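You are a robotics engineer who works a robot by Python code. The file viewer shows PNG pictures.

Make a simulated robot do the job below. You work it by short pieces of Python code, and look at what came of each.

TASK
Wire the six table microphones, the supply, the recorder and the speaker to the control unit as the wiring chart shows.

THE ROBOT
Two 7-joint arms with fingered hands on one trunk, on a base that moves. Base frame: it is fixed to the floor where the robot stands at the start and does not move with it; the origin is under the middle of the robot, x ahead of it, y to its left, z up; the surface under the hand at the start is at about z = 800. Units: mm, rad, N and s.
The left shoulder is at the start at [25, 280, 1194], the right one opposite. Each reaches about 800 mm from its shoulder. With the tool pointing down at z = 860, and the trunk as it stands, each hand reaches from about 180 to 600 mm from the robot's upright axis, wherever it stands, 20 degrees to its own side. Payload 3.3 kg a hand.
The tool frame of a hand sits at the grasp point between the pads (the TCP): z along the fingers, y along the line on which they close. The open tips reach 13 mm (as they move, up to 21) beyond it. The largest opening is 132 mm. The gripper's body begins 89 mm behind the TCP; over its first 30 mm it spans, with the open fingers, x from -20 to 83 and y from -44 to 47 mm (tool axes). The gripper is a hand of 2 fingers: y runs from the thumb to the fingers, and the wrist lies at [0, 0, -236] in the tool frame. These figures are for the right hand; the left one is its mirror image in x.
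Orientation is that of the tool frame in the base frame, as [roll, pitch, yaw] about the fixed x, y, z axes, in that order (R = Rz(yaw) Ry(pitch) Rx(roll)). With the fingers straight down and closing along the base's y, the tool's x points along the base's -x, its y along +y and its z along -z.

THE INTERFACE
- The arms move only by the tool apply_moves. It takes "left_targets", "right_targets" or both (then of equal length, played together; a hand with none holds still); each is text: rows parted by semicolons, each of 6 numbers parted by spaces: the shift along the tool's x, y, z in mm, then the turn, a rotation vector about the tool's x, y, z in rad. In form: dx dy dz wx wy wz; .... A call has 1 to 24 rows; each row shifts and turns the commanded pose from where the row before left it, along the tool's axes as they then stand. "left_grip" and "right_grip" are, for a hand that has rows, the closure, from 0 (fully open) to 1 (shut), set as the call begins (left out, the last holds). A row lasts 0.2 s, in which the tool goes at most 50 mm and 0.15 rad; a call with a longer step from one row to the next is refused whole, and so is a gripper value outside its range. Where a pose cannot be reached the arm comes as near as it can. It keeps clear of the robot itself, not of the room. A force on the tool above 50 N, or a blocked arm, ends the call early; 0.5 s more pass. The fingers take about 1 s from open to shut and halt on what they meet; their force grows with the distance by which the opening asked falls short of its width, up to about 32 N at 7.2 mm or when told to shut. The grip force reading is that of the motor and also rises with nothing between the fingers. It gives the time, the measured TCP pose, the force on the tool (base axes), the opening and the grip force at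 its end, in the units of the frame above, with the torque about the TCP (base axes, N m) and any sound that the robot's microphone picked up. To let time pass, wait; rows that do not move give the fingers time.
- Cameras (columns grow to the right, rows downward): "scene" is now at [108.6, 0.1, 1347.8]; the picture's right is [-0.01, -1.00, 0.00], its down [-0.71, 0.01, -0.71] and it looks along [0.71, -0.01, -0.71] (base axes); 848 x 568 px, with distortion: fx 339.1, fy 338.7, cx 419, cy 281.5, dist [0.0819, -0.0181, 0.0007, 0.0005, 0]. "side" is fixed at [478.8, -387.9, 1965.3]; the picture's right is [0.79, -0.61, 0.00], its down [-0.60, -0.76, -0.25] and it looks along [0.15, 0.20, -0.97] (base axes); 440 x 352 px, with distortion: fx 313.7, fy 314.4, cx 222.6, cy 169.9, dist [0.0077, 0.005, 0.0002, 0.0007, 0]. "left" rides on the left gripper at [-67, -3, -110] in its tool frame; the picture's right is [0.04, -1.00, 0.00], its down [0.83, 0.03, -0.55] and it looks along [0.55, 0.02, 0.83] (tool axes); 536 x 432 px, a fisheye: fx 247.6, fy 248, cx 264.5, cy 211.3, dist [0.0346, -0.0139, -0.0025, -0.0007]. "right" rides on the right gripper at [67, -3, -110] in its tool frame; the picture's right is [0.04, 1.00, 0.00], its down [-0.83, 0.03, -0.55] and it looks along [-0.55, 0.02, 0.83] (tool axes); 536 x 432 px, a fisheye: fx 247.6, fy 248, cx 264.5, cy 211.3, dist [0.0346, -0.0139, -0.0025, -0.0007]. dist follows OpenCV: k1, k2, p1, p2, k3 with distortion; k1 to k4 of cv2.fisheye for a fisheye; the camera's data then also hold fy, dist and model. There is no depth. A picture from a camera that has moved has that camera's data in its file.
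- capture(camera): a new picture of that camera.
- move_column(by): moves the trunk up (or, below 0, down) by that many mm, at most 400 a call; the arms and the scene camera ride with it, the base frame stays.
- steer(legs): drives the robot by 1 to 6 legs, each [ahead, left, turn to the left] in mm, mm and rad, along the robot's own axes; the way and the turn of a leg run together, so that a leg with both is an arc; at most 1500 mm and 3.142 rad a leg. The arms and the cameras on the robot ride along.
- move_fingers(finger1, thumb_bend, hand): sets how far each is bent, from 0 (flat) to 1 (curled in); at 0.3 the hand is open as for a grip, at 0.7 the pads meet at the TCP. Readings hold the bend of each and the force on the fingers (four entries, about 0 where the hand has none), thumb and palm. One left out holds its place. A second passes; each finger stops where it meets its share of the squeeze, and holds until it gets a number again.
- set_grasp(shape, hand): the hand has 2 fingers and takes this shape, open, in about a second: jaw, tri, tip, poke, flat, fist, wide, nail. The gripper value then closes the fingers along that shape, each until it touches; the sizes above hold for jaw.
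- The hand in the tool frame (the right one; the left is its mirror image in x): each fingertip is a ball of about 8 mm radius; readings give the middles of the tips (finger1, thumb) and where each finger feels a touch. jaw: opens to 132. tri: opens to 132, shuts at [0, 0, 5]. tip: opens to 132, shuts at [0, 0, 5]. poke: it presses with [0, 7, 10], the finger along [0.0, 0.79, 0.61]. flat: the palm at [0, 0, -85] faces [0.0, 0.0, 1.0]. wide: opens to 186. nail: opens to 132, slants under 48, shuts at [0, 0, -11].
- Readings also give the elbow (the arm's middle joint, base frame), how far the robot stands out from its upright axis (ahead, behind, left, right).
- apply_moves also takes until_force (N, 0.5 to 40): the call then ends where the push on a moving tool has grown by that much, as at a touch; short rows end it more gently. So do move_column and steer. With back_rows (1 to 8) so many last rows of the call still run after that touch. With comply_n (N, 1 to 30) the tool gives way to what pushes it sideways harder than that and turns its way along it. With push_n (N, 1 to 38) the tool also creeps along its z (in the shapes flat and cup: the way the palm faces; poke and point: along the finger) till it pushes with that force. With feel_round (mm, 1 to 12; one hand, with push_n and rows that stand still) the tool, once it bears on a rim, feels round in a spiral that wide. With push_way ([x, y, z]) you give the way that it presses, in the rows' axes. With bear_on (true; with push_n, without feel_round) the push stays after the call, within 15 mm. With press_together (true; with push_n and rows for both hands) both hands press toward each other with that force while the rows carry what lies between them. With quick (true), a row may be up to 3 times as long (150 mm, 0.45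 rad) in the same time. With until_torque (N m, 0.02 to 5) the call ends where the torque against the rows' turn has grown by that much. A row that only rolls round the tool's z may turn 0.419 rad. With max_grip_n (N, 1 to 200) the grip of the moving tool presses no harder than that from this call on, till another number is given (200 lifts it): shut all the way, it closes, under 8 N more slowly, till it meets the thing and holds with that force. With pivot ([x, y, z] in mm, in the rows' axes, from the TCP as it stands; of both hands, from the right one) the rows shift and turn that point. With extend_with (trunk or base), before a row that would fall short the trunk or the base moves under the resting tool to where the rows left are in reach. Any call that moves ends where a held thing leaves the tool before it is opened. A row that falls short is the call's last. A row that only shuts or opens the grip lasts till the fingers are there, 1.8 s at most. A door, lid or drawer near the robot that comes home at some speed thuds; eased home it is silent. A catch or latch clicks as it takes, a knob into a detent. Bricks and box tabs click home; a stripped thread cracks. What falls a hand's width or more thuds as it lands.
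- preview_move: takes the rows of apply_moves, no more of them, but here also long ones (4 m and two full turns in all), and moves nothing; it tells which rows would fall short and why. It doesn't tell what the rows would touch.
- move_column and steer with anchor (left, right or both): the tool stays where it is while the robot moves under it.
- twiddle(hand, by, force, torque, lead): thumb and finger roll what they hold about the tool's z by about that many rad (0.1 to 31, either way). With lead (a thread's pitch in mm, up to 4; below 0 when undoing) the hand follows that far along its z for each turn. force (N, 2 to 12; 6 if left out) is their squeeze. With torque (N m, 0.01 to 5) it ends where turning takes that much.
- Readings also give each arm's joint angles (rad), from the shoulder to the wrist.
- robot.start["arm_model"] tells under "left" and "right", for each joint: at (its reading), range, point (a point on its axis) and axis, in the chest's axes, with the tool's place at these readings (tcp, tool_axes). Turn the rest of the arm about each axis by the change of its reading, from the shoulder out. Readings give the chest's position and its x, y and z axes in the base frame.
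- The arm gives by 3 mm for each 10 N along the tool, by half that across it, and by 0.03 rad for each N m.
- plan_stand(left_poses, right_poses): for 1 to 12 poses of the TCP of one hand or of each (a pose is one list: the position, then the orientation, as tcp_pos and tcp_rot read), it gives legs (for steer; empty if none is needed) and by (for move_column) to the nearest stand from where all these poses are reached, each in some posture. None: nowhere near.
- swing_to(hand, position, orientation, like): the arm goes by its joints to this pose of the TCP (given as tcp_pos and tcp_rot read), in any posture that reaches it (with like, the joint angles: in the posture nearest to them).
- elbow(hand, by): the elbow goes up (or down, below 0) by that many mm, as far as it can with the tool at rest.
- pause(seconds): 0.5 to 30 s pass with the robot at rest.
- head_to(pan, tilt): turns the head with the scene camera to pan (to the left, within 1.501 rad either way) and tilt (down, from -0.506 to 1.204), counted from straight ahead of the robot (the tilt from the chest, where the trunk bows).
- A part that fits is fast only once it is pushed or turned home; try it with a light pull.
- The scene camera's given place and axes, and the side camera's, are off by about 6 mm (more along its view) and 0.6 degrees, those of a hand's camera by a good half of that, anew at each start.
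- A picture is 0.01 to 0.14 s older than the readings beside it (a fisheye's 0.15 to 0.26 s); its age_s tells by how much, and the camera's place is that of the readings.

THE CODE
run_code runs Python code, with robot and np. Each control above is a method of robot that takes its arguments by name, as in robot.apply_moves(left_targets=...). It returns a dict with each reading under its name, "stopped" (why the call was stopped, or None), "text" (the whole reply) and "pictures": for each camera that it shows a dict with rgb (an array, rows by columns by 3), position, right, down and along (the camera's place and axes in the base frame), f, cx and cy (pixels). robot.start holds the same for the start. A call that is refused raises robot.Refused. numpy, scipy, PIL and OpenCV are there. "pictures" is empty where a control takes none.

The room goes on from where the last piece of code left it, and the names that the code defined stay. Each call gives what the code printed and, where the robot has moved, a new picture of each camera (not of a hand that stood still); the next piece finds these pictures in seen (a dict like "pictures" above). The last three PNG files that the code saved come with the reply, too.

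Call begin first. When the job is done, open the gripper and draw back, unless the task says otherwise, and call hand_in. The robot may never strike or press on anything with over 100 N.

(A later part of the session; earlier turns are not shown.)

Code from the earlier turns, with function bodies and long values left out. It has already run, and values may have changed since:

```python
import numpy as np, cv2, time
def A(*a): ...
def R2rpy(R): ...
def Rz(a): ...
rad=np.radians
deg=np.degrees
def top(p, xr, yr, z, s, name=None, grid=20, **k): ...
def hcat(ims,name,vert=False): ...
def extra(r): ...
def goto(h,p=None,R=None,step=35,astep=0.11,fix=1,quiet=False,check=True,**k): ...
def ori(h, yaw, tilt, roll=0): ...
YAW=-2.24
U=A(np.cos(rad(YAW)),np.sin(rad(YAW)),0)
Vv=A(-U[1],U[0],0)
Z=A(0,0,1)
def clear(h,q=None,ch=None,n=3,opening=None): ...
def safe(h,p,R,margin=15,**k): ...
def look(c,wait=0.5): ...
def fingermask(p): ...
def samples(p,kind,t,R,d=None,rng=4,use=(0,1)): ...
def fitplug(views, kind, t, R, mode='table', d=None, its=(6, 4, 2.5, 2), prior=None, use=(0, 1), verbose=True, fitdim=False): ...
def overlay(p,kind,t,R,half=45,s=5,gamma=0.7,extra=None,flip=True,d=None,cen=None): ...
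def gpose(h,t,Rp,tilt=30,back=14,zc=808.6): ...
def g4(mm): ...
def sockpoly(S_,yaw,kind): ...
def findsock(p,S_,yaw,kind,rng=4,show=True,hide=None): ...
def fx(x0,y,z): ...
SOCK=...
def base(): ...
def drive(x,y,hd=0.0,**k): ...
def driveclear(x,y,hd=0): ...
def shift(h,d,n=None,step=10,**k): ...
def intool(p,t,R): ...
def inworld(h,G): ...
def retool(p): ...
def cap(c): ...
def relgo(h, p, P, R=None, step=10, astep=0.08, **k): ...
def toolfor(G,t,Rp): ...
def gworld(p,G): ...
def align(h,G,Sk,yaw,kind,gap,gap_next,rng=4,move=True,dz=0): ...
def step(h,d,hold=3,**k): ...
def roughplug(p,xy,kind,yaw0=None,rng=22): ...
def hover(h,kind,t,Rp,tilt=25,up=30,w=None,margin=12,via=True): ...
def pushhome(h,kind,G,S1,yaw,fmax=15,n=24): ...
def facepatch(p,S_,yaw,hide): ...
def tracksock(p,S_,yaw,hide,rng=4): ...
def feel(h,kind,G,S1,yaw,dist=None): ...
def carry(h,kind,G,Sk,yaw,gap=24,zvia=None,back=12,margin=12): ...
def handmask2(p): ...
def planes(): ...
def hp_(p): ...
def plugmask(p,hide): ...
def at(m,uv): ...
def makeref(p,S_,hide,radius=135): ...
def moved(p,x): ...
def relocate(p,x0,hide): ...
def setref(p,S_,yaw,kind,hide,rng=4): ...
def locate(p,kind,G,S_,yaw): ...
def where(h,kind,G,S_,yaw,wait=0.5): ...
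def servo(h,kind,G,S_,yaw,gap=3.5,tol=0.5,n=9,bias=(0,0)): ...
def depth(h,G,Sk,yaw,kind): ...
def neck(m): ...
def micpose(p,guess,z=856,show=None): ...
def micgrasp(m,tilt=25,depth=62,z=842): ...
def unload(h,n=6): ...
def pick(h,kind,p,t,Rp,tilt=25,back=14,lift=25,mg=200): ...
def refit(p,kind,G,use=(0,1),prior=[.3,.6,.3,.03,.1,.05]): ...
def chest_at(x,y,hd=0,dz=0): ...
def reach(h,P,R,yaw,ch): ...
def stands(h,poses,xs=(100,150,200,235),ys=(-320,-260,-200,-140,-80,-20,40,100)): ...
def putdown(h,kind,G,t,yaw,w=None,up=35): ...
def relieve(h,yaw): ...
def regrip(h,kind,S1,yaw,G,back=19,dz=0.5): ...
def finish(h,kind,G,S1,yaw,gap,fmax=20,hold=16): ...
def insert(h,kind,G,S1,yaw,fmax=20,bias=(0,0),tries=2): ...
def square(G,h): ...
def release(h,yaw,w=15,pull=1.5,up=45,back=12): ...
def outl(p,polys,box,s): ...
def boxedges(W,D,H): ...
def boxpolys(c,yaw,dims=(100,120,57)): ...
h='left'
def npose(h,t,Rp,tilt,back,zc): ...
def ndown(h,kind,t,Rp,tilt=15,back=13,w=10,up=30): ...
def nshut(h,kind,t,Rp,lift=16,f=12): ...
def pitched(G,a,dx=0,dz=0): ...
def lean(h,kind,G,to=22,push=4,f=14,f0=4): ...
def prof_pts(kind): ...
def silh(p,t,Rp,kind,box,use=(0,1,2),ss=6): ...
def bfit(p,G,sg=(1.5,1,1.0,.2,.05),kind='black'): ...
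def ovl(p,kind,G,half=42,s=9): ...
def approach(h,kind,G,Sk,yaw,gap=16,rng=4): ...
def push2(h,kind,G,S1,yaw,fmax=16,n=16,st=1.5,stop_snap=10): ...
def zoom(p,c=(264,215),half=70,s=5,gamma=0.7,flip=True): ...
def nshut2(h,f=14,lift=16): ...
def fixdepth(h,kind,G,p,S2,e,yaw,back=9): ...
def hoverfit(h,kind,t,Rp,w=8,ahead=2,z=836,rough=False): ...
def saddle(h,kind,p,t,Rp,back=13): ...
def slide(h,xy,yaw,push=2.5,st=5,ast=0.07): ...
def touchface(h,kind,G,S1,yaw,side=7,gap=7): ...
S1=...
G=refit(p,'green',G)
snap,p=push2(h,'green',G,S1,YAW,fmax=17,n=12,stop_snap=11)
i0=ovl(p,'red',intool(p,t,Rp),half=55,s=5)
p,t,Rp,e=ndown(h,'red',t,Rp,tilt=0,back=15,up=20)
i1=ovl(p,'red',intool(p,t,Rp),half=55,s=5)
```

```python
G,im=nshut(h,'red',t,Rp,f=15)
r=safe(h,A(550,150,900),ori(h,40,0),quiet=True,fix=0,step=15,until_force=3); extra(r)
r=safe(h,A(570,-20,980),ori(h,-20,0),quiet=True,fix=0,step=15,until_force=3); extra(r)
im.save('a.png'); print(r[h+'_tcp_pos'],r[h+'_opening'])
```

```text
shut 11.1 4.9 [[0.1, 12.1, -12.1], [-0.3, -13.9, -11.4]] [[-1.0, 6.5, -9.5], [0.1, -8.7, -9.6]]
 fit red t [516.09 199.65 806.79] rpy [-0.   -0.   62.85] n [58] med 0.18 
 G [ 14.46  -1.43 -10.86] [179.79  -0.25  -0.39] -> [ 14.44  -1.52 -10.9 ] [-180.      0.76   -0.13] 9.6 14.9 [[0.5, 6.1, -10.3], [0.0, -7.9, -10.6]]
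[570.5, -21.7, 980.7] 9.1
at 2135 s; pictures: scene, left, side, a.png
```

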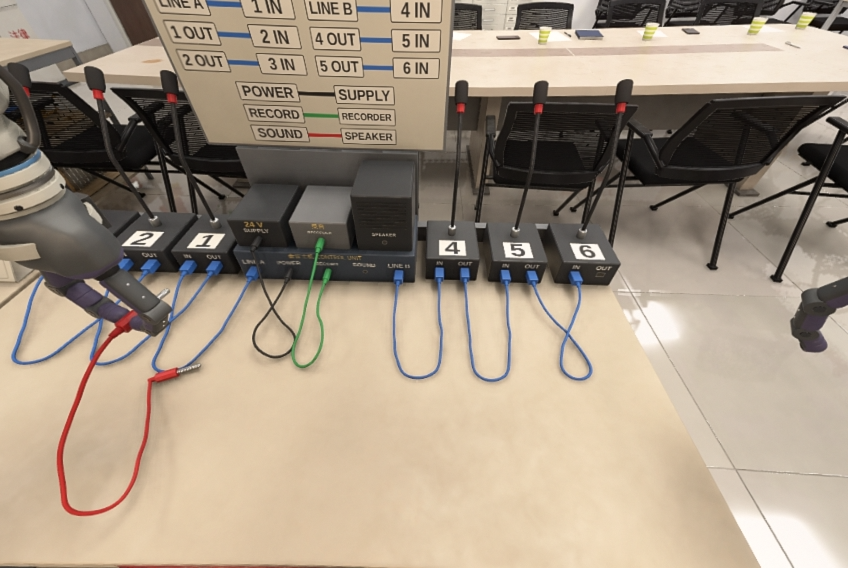

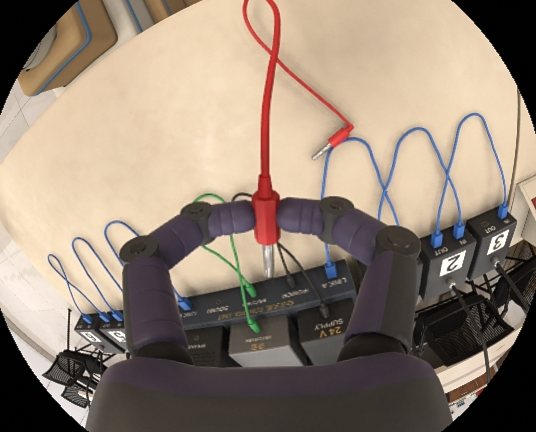

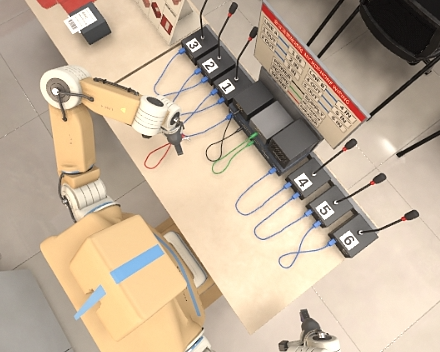

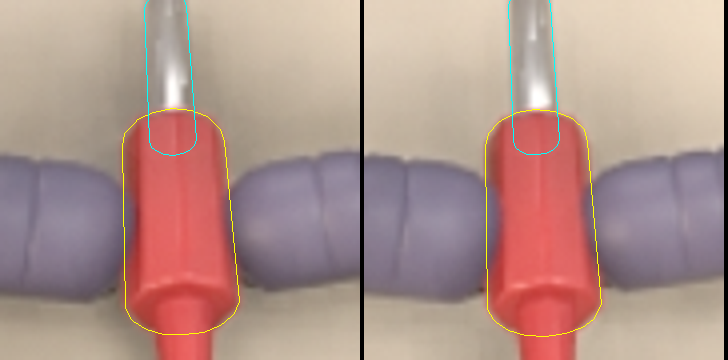

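```python
r=safe(h,A(565,-250,930),ori(h,-70,5),quiet=True,fix=0,step=15,until_force=3); extra(r)
r=safe(h,A(550,-450,880),ori(h,-85,15),quiet=True,fix=0,step=12,until_force=3); extra(r)
print(r[h+'_tcp_pos'],r[h+'_opening'],r[h+'_joint angles'])
```

```text
PREVIEW: left hand would fall short: row 15, 16, 17, 18 (row 15: the arm would meet the robot's body; short by 12.0 mm and 0.017 rad; no clear posture reaches the last pose from here; it does with the base -71.0 mm ahead and -71.0 to the left; it does with the tool turned by [-0.175, -0.192, 0.052] rad about the base axes; with extend_with the robot looks for a place from which the rows are in reach)
left fingertips at the last pose, as now bent (base frame): [[537.0, -446.0, 891.0], [561.0, -444.0, 891.0]]
Traceback (most recent call last):
  File "code246", line 2, in <module>
    r=safe(h,A(550,-450,880),ori(h,-85,15),quiet=True,fix=0,step=12,until_force=3); extra(r)
RuntimeError: not in reach
at 2145 s; pictures: scene, left, side
```

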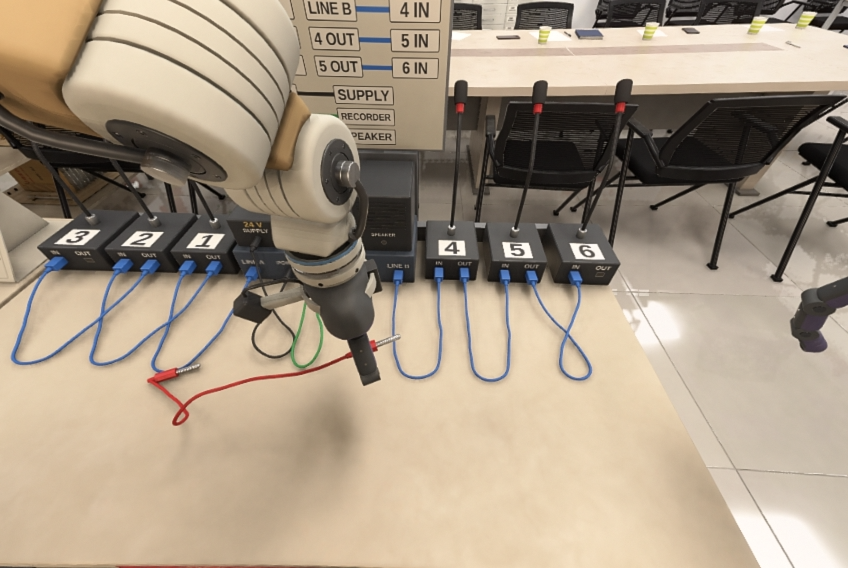

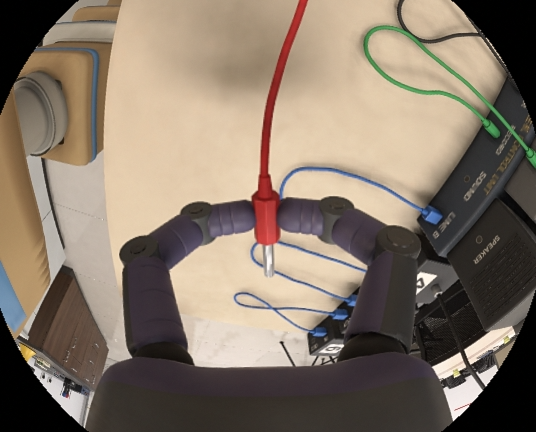

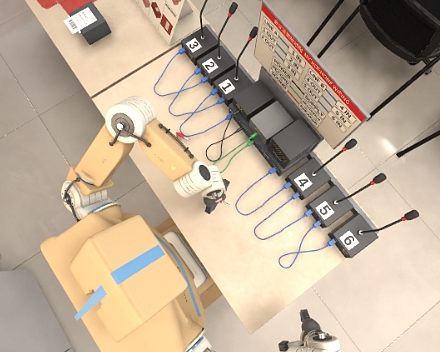

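```python
r=safe(h,A(540,-450,865),ori(h,-90,27),quiet=True,fix=0,step=12,until_force=3); extra(r)
print(r[h+'_tcp_pos'],r[h+'_opening'],r[h+'_joint angles'])
```

```text
[538.6, -450.0, 863.9] 8.6 [2.059, -0.216, -1.948, 1.646, -0.614, 0.204, 0.454]
at 2154 s; pictures: scene, left, side
```

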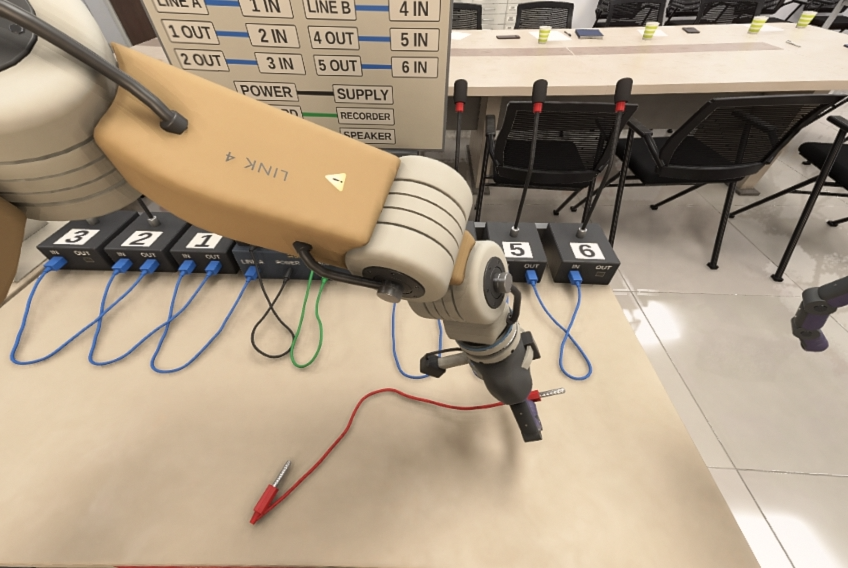

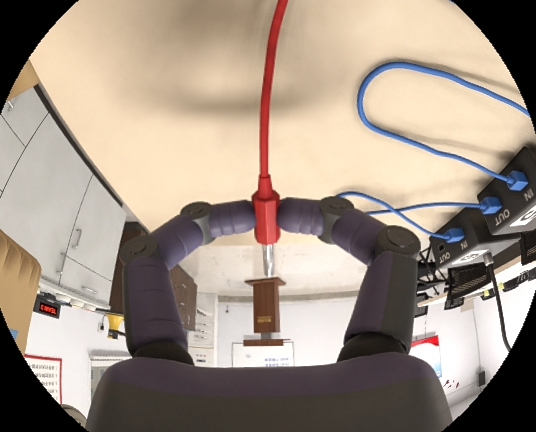

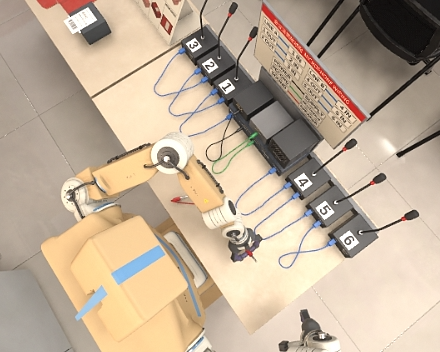

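```python
r=safe(h,A(660,-440,890),ori(h,-60,25),quiet=True,fix=0,step=12,until_force=3); extra(r)
r=safe(h,A(755,-400,900),ori(h,-35,25),quiet=True,fix=0,step=12,until_force=3); extra(r)
print(r[h+'_tcp_pos'],r[h+'_opening'],r[h+'_joint angles'],clear(h,n=2))
```

```text
PREVIEW: left hand would fall short: row 4, 5, 6, 7, 8, 9 (row 4: the arm would meet the robot's body; short by 12.0 mm and 0.052 rad; no clear posture reaches the last pose from here; it does with the base 100.0 mm ahead and 0.0 to the left; it does with the tool turned by [-0.157, -0.209, 0.0] rad about the base axes; with extend_with the robot looks for a place from which the rows are in reach)
left fingertips at the last pose, as now bent (base frame): [[743.0, -405.0, 910.0], [757.0, -385.0, 910.0]]
Traceback (most recent call last):
  File "code248", line 2, in <module>
    r=safe(h,A(755,-400,900),ori(h,-35,25),quiet=True,fix=0,step=12,until_force=3); extra(r)
RuntimeError: not in reach
at 2160 s; pictures: scene, left, side
```

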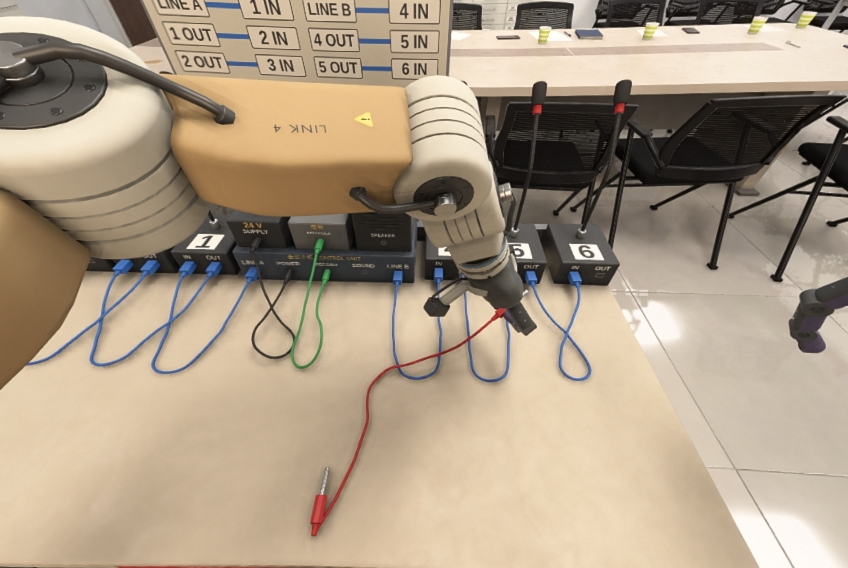

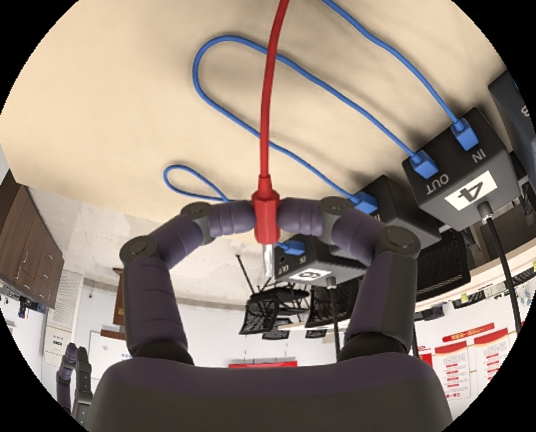

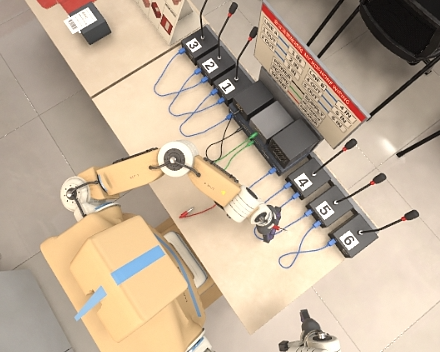

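```python
r=safe(h,A(745,-380,905),ori(h,-50,35),quiet=True,fix=0,step=10,until_force=3); extra(r)
print(r[h+'_tcp_pos'],r[h+'_opening'],r[h+'_joint angles'],clear(h,n=2))
```

```text
[744.4, -379.7, 903.0] 8.6 [1.883, -0.003, -1.792, 1.319, -0.876, 0.0, 0.531] [(86, 'f2', 'speaker'), (134, 'f2', 'neck4')]
at 2165 s; pictures: scene, left, side
```

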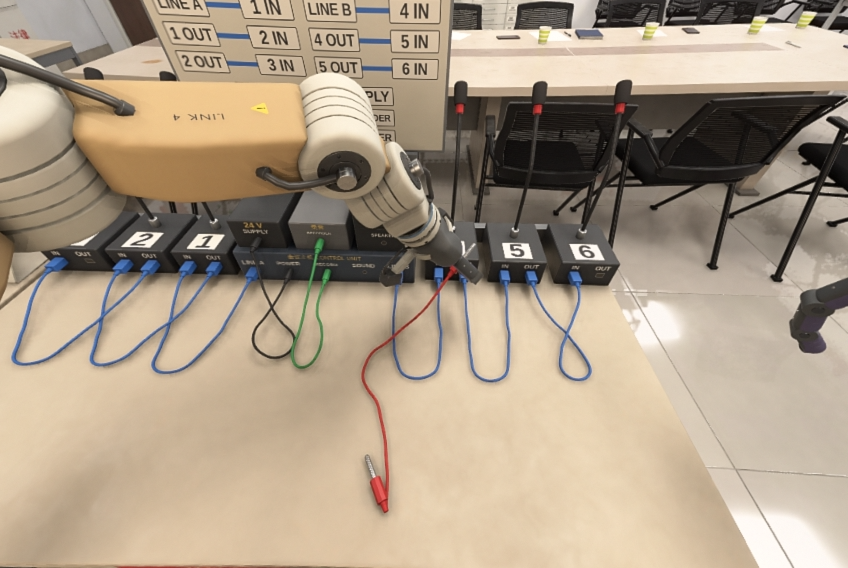

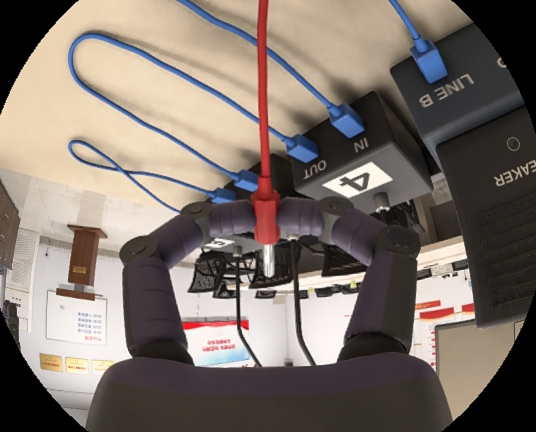

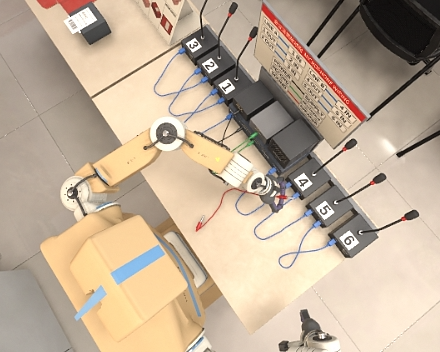

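```python
r=safe(h,A(755,-250,905),ori(h,-15,20),quiet=True,fix=0,step=10,until_force=3); extra(r)
r=safe(h,A(722,-208,850),ori(h,0,2),quiet=True,fix=0,step=10,until_force=3); extra(r)
p=look(h); G=refit(p,'red',G); print(G[0],deg(R2rpy(G[1])),r[h+'_joint angles'],r[h+'_opening'])
hcat([ovl(p,'red',G,half=55,s=5),top(p,(620,820),(-310,-110),803,3,None,20)],None).save('a.png')
```

```text
[ 14.32  -1.22 -10.32] [-179.9    -1.24    0.32] [1.93, -0.063, -2.058, 1.018, -1.274, 0.483, 1.1] 8.6
at 2175 s; pictures: scene, left, side, a.png
```

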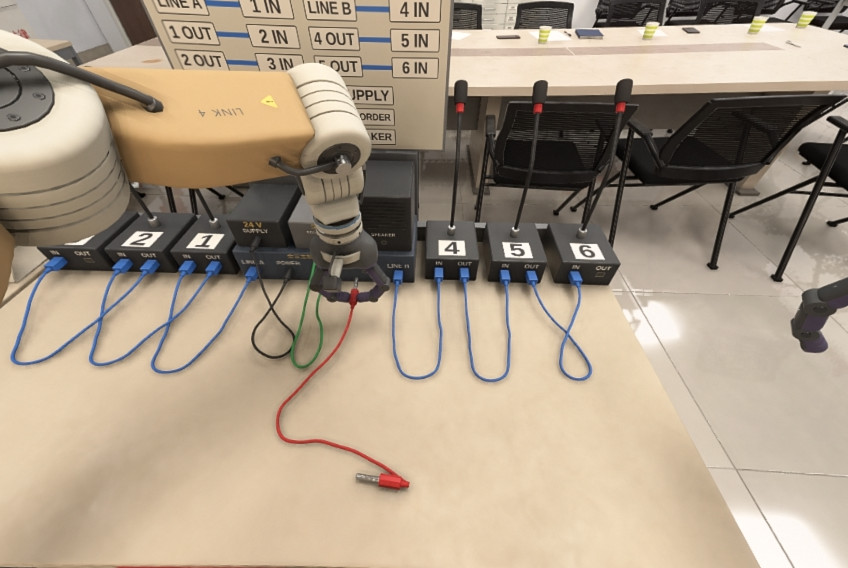

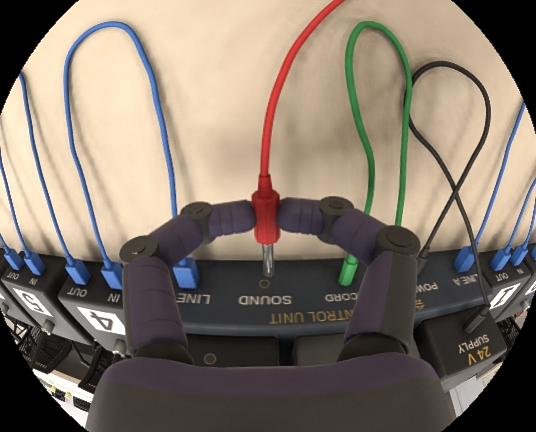

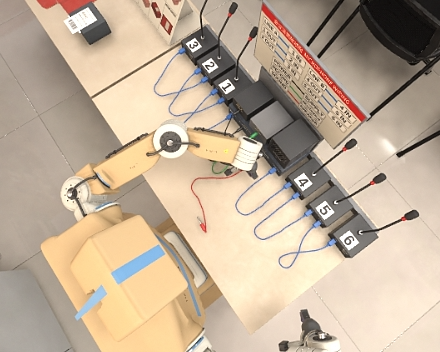

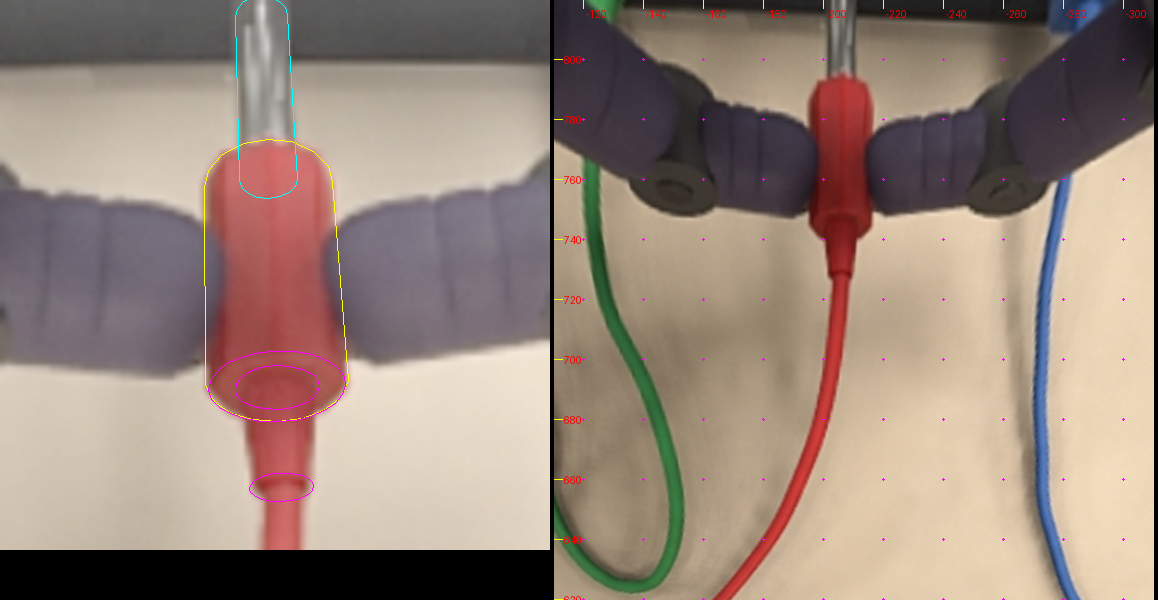

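```python
r=goto(h,A(720,-207,817),ori(h,0,0),step=8,quiet=True,fix=0,until_force=3); extra(r)
p=lean(h,'red',G,to=25)
G=refit(p,'red',pitched(G,15,dz=-0.5)); print(G[0],deg(R2rpy(G[1])))
G=refit(p,'red',G); print(G[0],deg(R2rpy(G[1])))
ovl(p,'red',G,half=55,s=6).save('a.png')
```

```text
touch [721.8, -209.0, 796.4] True
 light 9.6 4.2 [[0.6, 6.6, -10.9], [0.0, -8.4, -11.2]]
 leaned [-0.5, 0.7, 5.2] 9.9 3.6 [[-2.3, 6.3, -8.7], [-0.7, -8.3, -9.9]] [[-0.1, 10.8, -11.1], [0.0, -13.9, -11.6]]
 firm 9.1 13.6 [[0.0, 5.7, -9.6], [-0.7, -8.6, -10.9]] [[-0.1, 10.8, -11.1], [0.2, -12.8, -12.1]]
 up 8.6 13.7 [[0.0, 6.4, -10.4], [-0.8, -8.2, -11.4]] [[-0.1, 10.8, -11.1], [0.2, -12.8, -12.1]]
[13.33 -1.22 -5.26] [179.99 -19.55   0.41]
[13.42 -1.22 -5.15] [179.9  -19.47   0.4 ]
at 2188 s; pictures: scene, left, side, a.png
```

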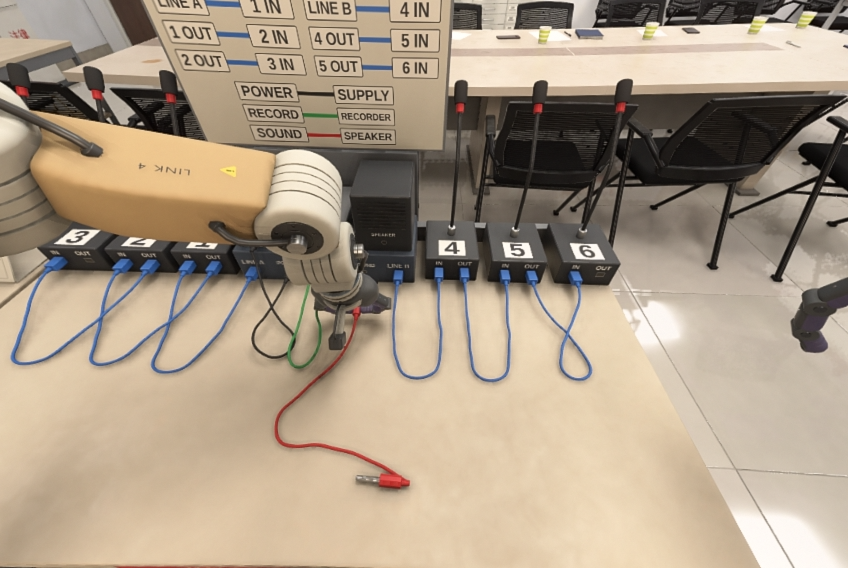

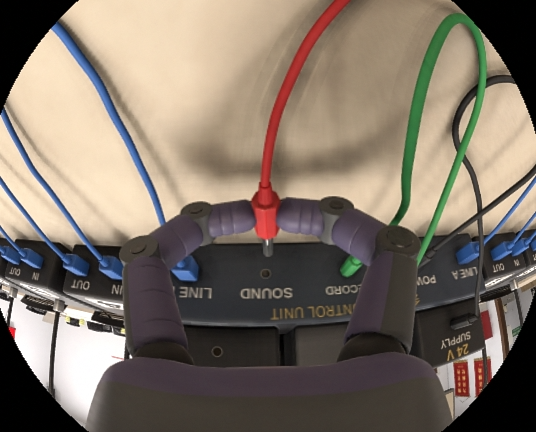

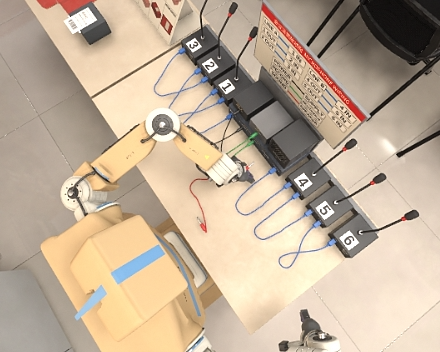

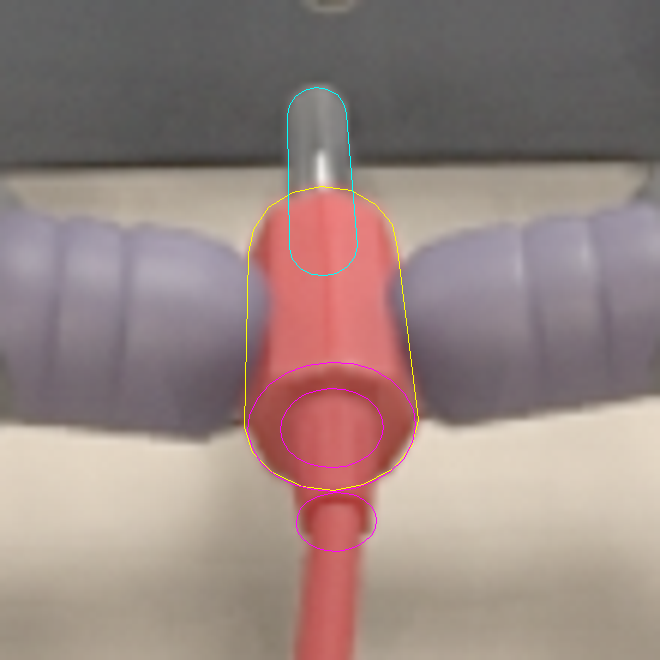

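```python
p,S1,im=approach(h,'red',G,SOCK['SOUND'],YAW,gap=16); print(S1)
G=refit(p,'red',G); print(G[0],deg(R2rpy(G[1])))
p,S2,e,st=touchface(h,'red',G,S1,YAW,side=-8,gap=6); i0=ovl(p,'red',G,half=55,s=5)
if st and abs(e[0])<4:
    S1,im0=fixdepth(h,'red',G,p,S2,e,YAW)
    p=look(h); G=refit(p,'red',G); print(G[0],deg(R2rpy(G[1])))
    p,S2,e,im1=servo(h,'red',G,S1,YAW,gap=3,tol=.45); print(e)
    hcat([im,i0,im0,im1],None).save('a.png')
else: i0.save('a.png')
```

```text
socket off dy -0.3 dz 0.4 score 43.9 n 14
 q [1.854, 0.061, -1.976, 1.302, -1.136, -0.009, 1.246] [(72, 'hand', 'speaker'), (198, 'f1', 'neck4')]
[ 814.99 -210.6   830.2 ]
[13.65 -1.19 -5.32] [179.94 -18.55   0.44]
 servo (16.3 8.1 -2.1 c1.00) (6.0 1.6 -0.7 c0.85) (5.6 0.4 -0.2 c0.85)
 touch e [ 2.04 -7.59  0.13] True [-1.5, 0.8, -0.1] 0.8406323030104648
 socket [ 814.99 -210.6   830.2 ] -> [ 812.65 -210.38  831.37]
 socket off dy -0.4 dz -1.6 score 45.0 n 20
[13.68 -1.18 -5.28] [179.84 -18.86   0.49]
 servo (8.8 -7.7 1.3 c1.00) (3.6 -2.5 -0.4 c0.94) (3.2 -0.6 0.1 c0.94) (3.0 0.5 0.4 c0.94) (3.6 0.5 -0.2 c0.94) (3.6 0.5 -0.2 c0.94) (3.2 -0.6 0.1 c0.94) (2.7 0.5 0.0 c0.94) (2.5 -0.5 0.4 c0.95)
[ 2.49 -0.54  0.45]
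at 2206 s; pictures: scene, left, side, a.png
```

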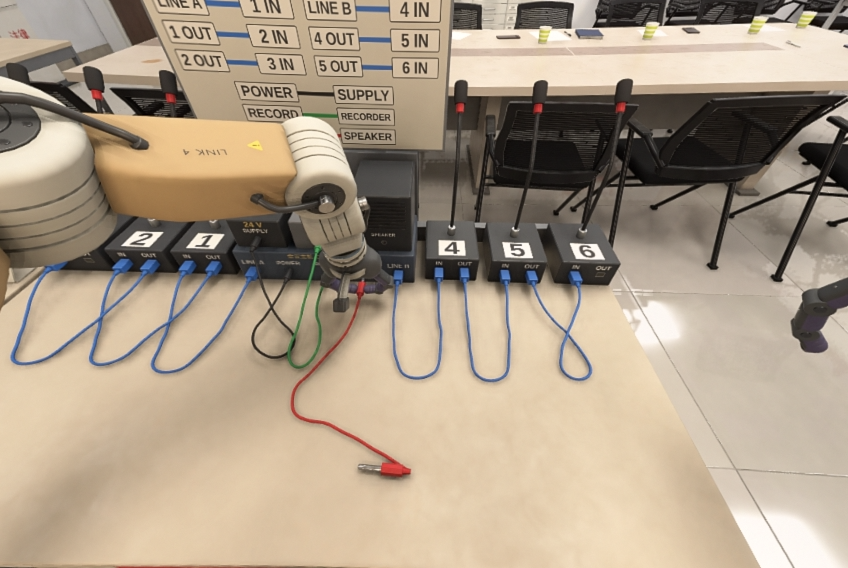

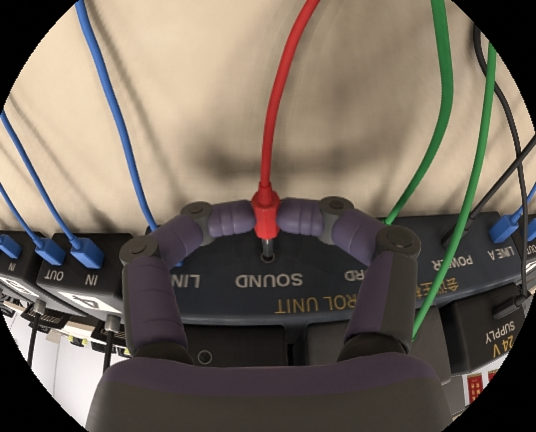

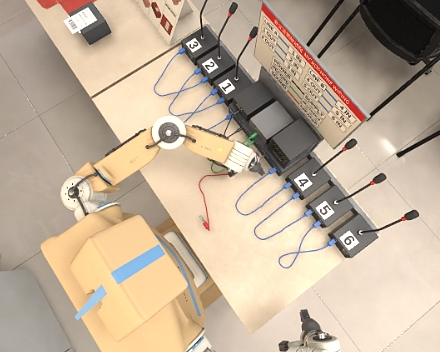

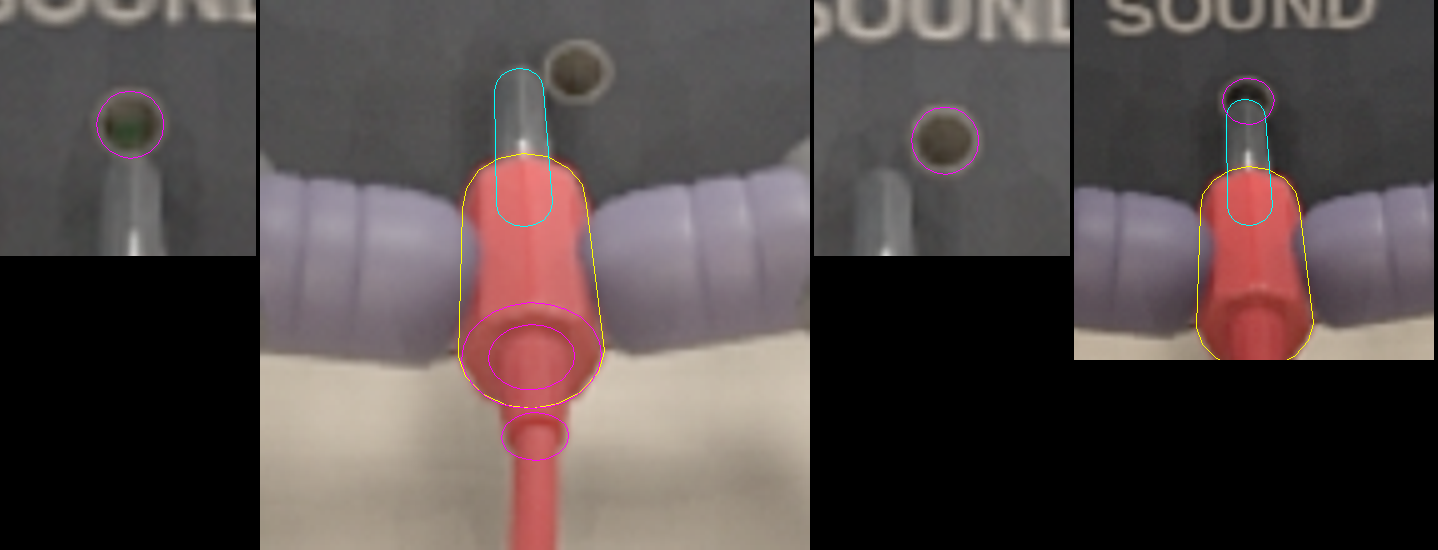

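```python
e,im=feel(h,'red',G,S1,YAW,dist=14); print(e); p=look(h)
hcat([im,ovl(p,'red',G,half=55,s=6)],None).save('a.png')
```

```text
feel: tip->socket [-9.34 -0.76  0.68] c0.94 [-1.4, -0.8, 0.3] False
[-9.34 -0.76  0.68]
at 2210 s; pictures: scene, left, side, a.png
```

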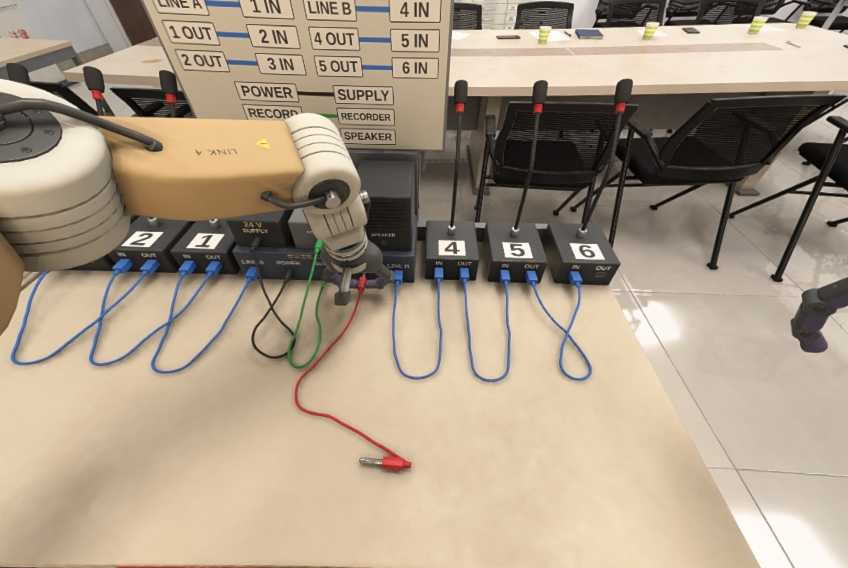

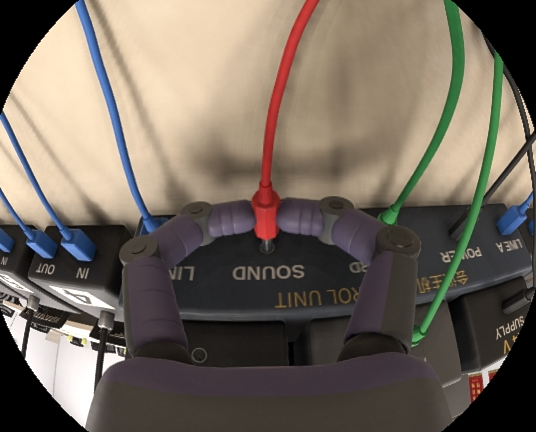

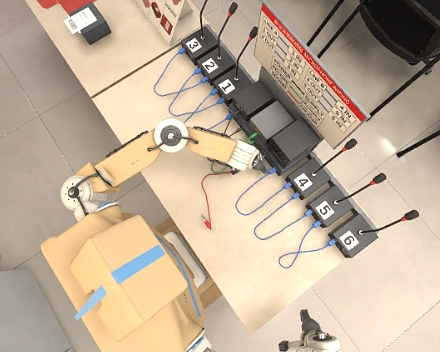

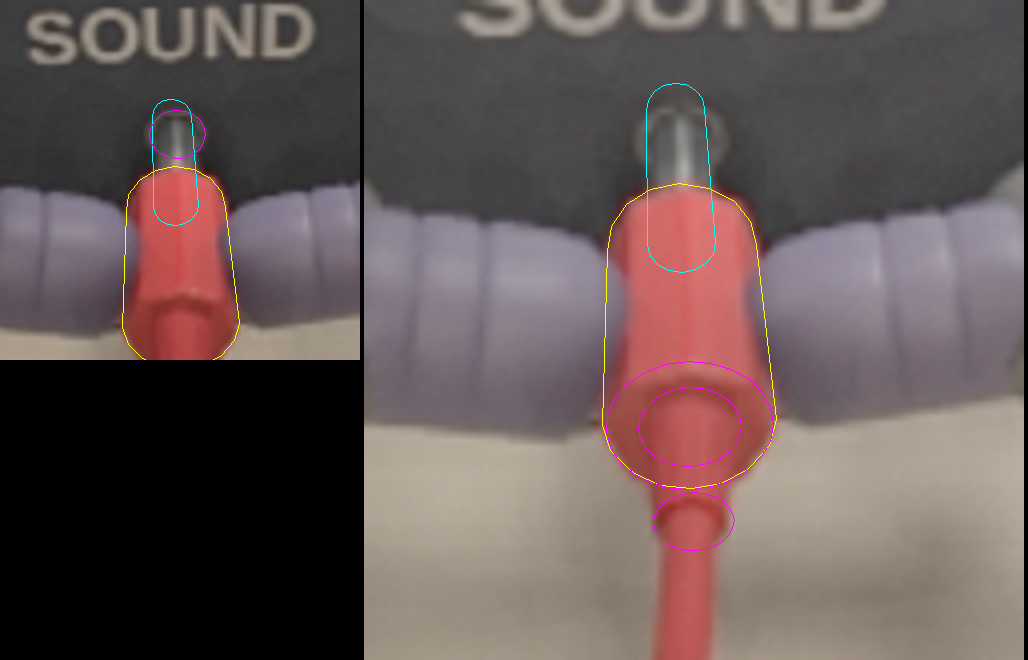

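```python
r=step(h,Rz(rad(YAW))@A(1.5,-0.5,0.4))
snap,p=push2(h,'red',G,S1,YAW,fmax=18,n=22,stop_snap=12); print(snap)
ovl(p,'red',G,half=55,s=6).save('a.png')
```

```text
push 14.3(0.2,-0.1):-2,1,0 | 13.4(0.2,-0.0):-3,2,-0 | 12.7(0.2,0.1):-4,1,-0 | 10.2(0.3,-0.5):-4,1,-0 | 9.4(0.3,-0.2):-5,1,1 | 9.0(0.2,0.1):-8,1,2 | 8.0(0.2,-0.4):-9,1,-0 | 7.2(0.1,0.0):-7,-0,1 | 4.9(-0.2,-0.3):-7,1,0 | 3.4(0.0,-0.4):-7,0,-1 | 2.1(-0.2,0.1):-7,-1,1 | 0.9(-0.5,-0.3):-6,-2,1 | -0.8(-0.4,0.0):-8,-1,2 heard: snap | -2.3(-0.2,0.2):-8,1,1 | -2.7(-0.1,0.4):-12,0,3 | -3.2(0.1,0.3):-14,0,0 8.9 14.0 [[0.3, 6.0, -9.6], [0.1, -7.8, -10.6]]
True
at 2226 s; pictures: scene, left, side, a.png
```

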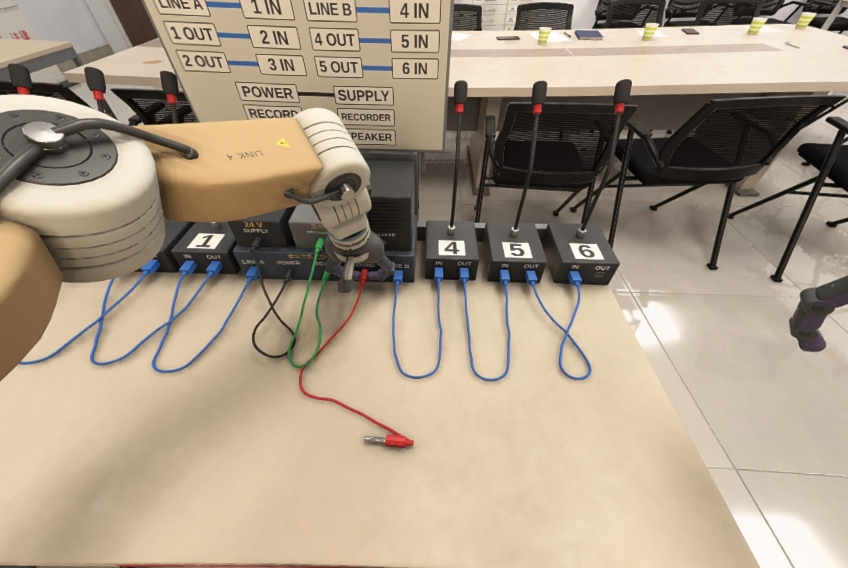

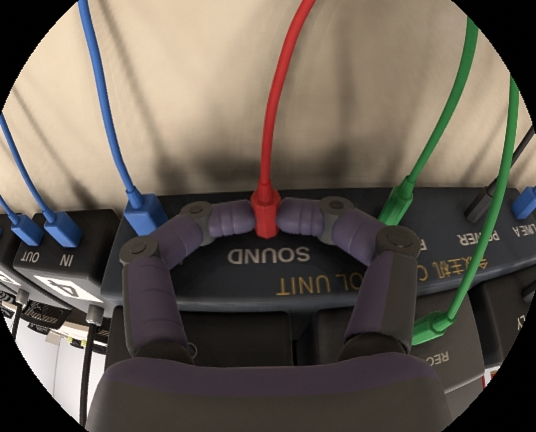

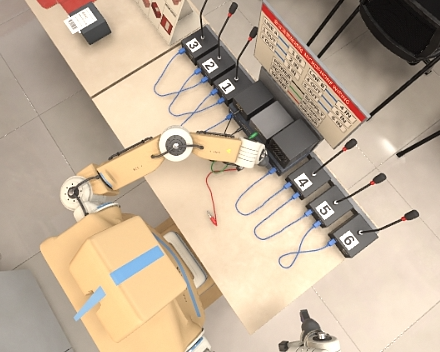

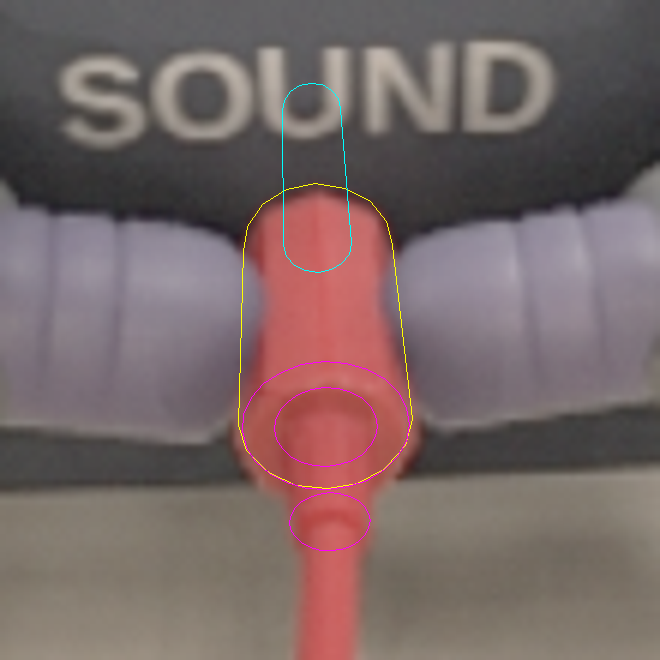

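```python
r=release(h,YAW,w=10,up=8,back=25)
r=shift(h,Z*35-U*25-Vv*6,step=8,until_force=4); extra(r)
p=look(h); i0=zoom(p,c=(264,200),half=80,s=4)
r=safe(h,A(600,-280,890),ori(h,0,0),quiet=True,fix=0,grip=g4(8)); p=look(h)
t,Rp=roughplug(p,(520,-300),'red',yaw0=88,rng=25)
hcat([i0,top(p,(440,720),(-400,-100),806,2.4,None,20)],None).save('a.png')
```

```text
pull [-14.43  -5.87  -3.35  -0.17   0.37   3.9 ]
 fit red t [ 516.11 -269.08  806.6 ] rpy [ 0.    0.   84.67] n [91] med 0.19
at 2238 s; pictures: scene, left, side, a.png
```

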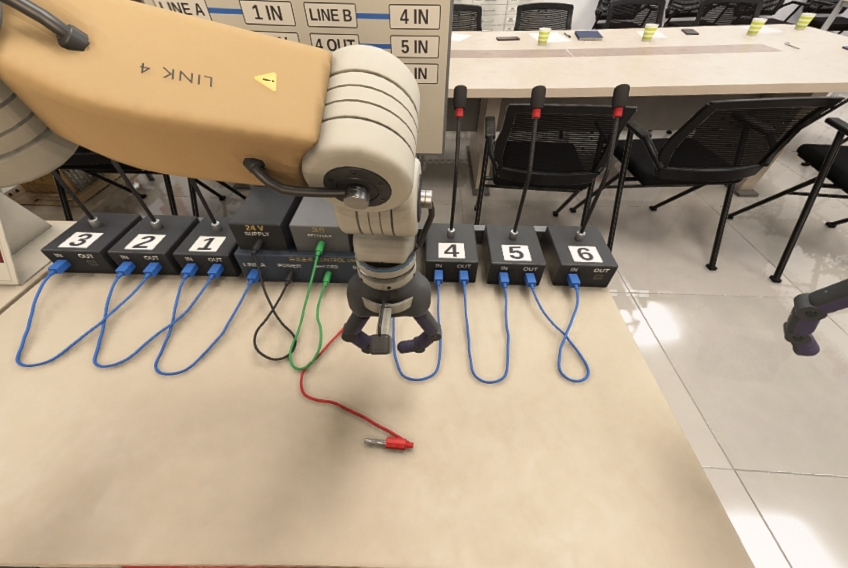

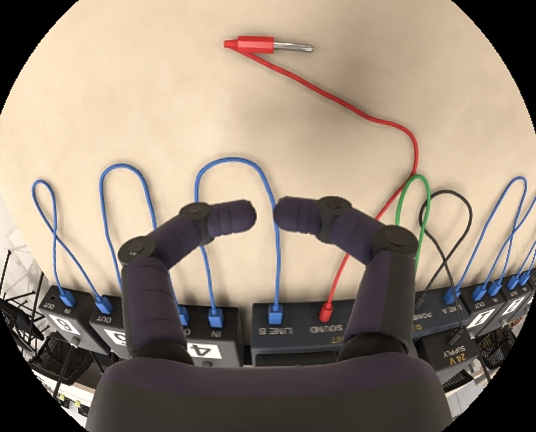

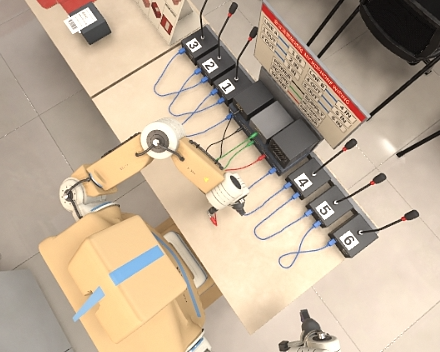

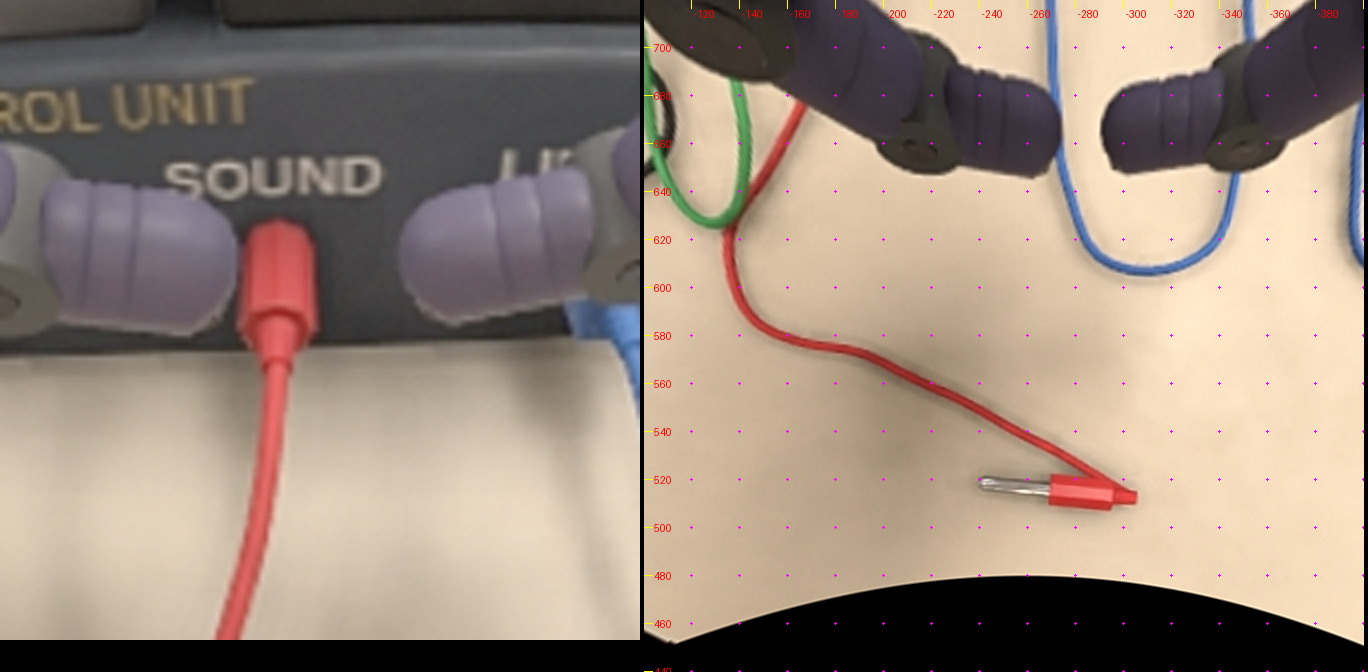

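```python
Rf=Rp@Rz(np.pi); tf=t-Rp[:,0]*26   # the plug seen from its nose: the hand faces the other way
P,R=npose(h,tf,Rf,0,13,812); Pe=A(515,-302,800)
stands(h,[(P,R,-95),(Pe,ori(h,20,0),20),(Pe,ori(h,-160,0),-160)],xs=(100,130,160,200),ys=(-320,))
r=drive(135,-320)
r=safe(h,A(515,-255,836),ori(h,-95,0),quiet=True,fix=0,until_force=4); extra(r); p=look(h)
t,Rp=roughplug(p,(515,-282),'red',yaw0=85,rng=12)
ovl(p,'red',intool(p,t,Rp),half=60,s=5).save('a.png'); print(r[h+'_joint angles'])
```

```text
-320
 100   -0.06
 130   -0.00
 160    0.03
 200    0.04
base [128.3, -317.4, -0.006] None
 fit red t [ 516.07 -268.88  806.6 ] rpy [ 0.    0.   83.98] n [68] med 0.17 
[2.154, -0.093, -2.213, 1.66, -0.845, 0.466, 0.105]
at 2244 s; pictures: scene, right, left, side, a.png
```

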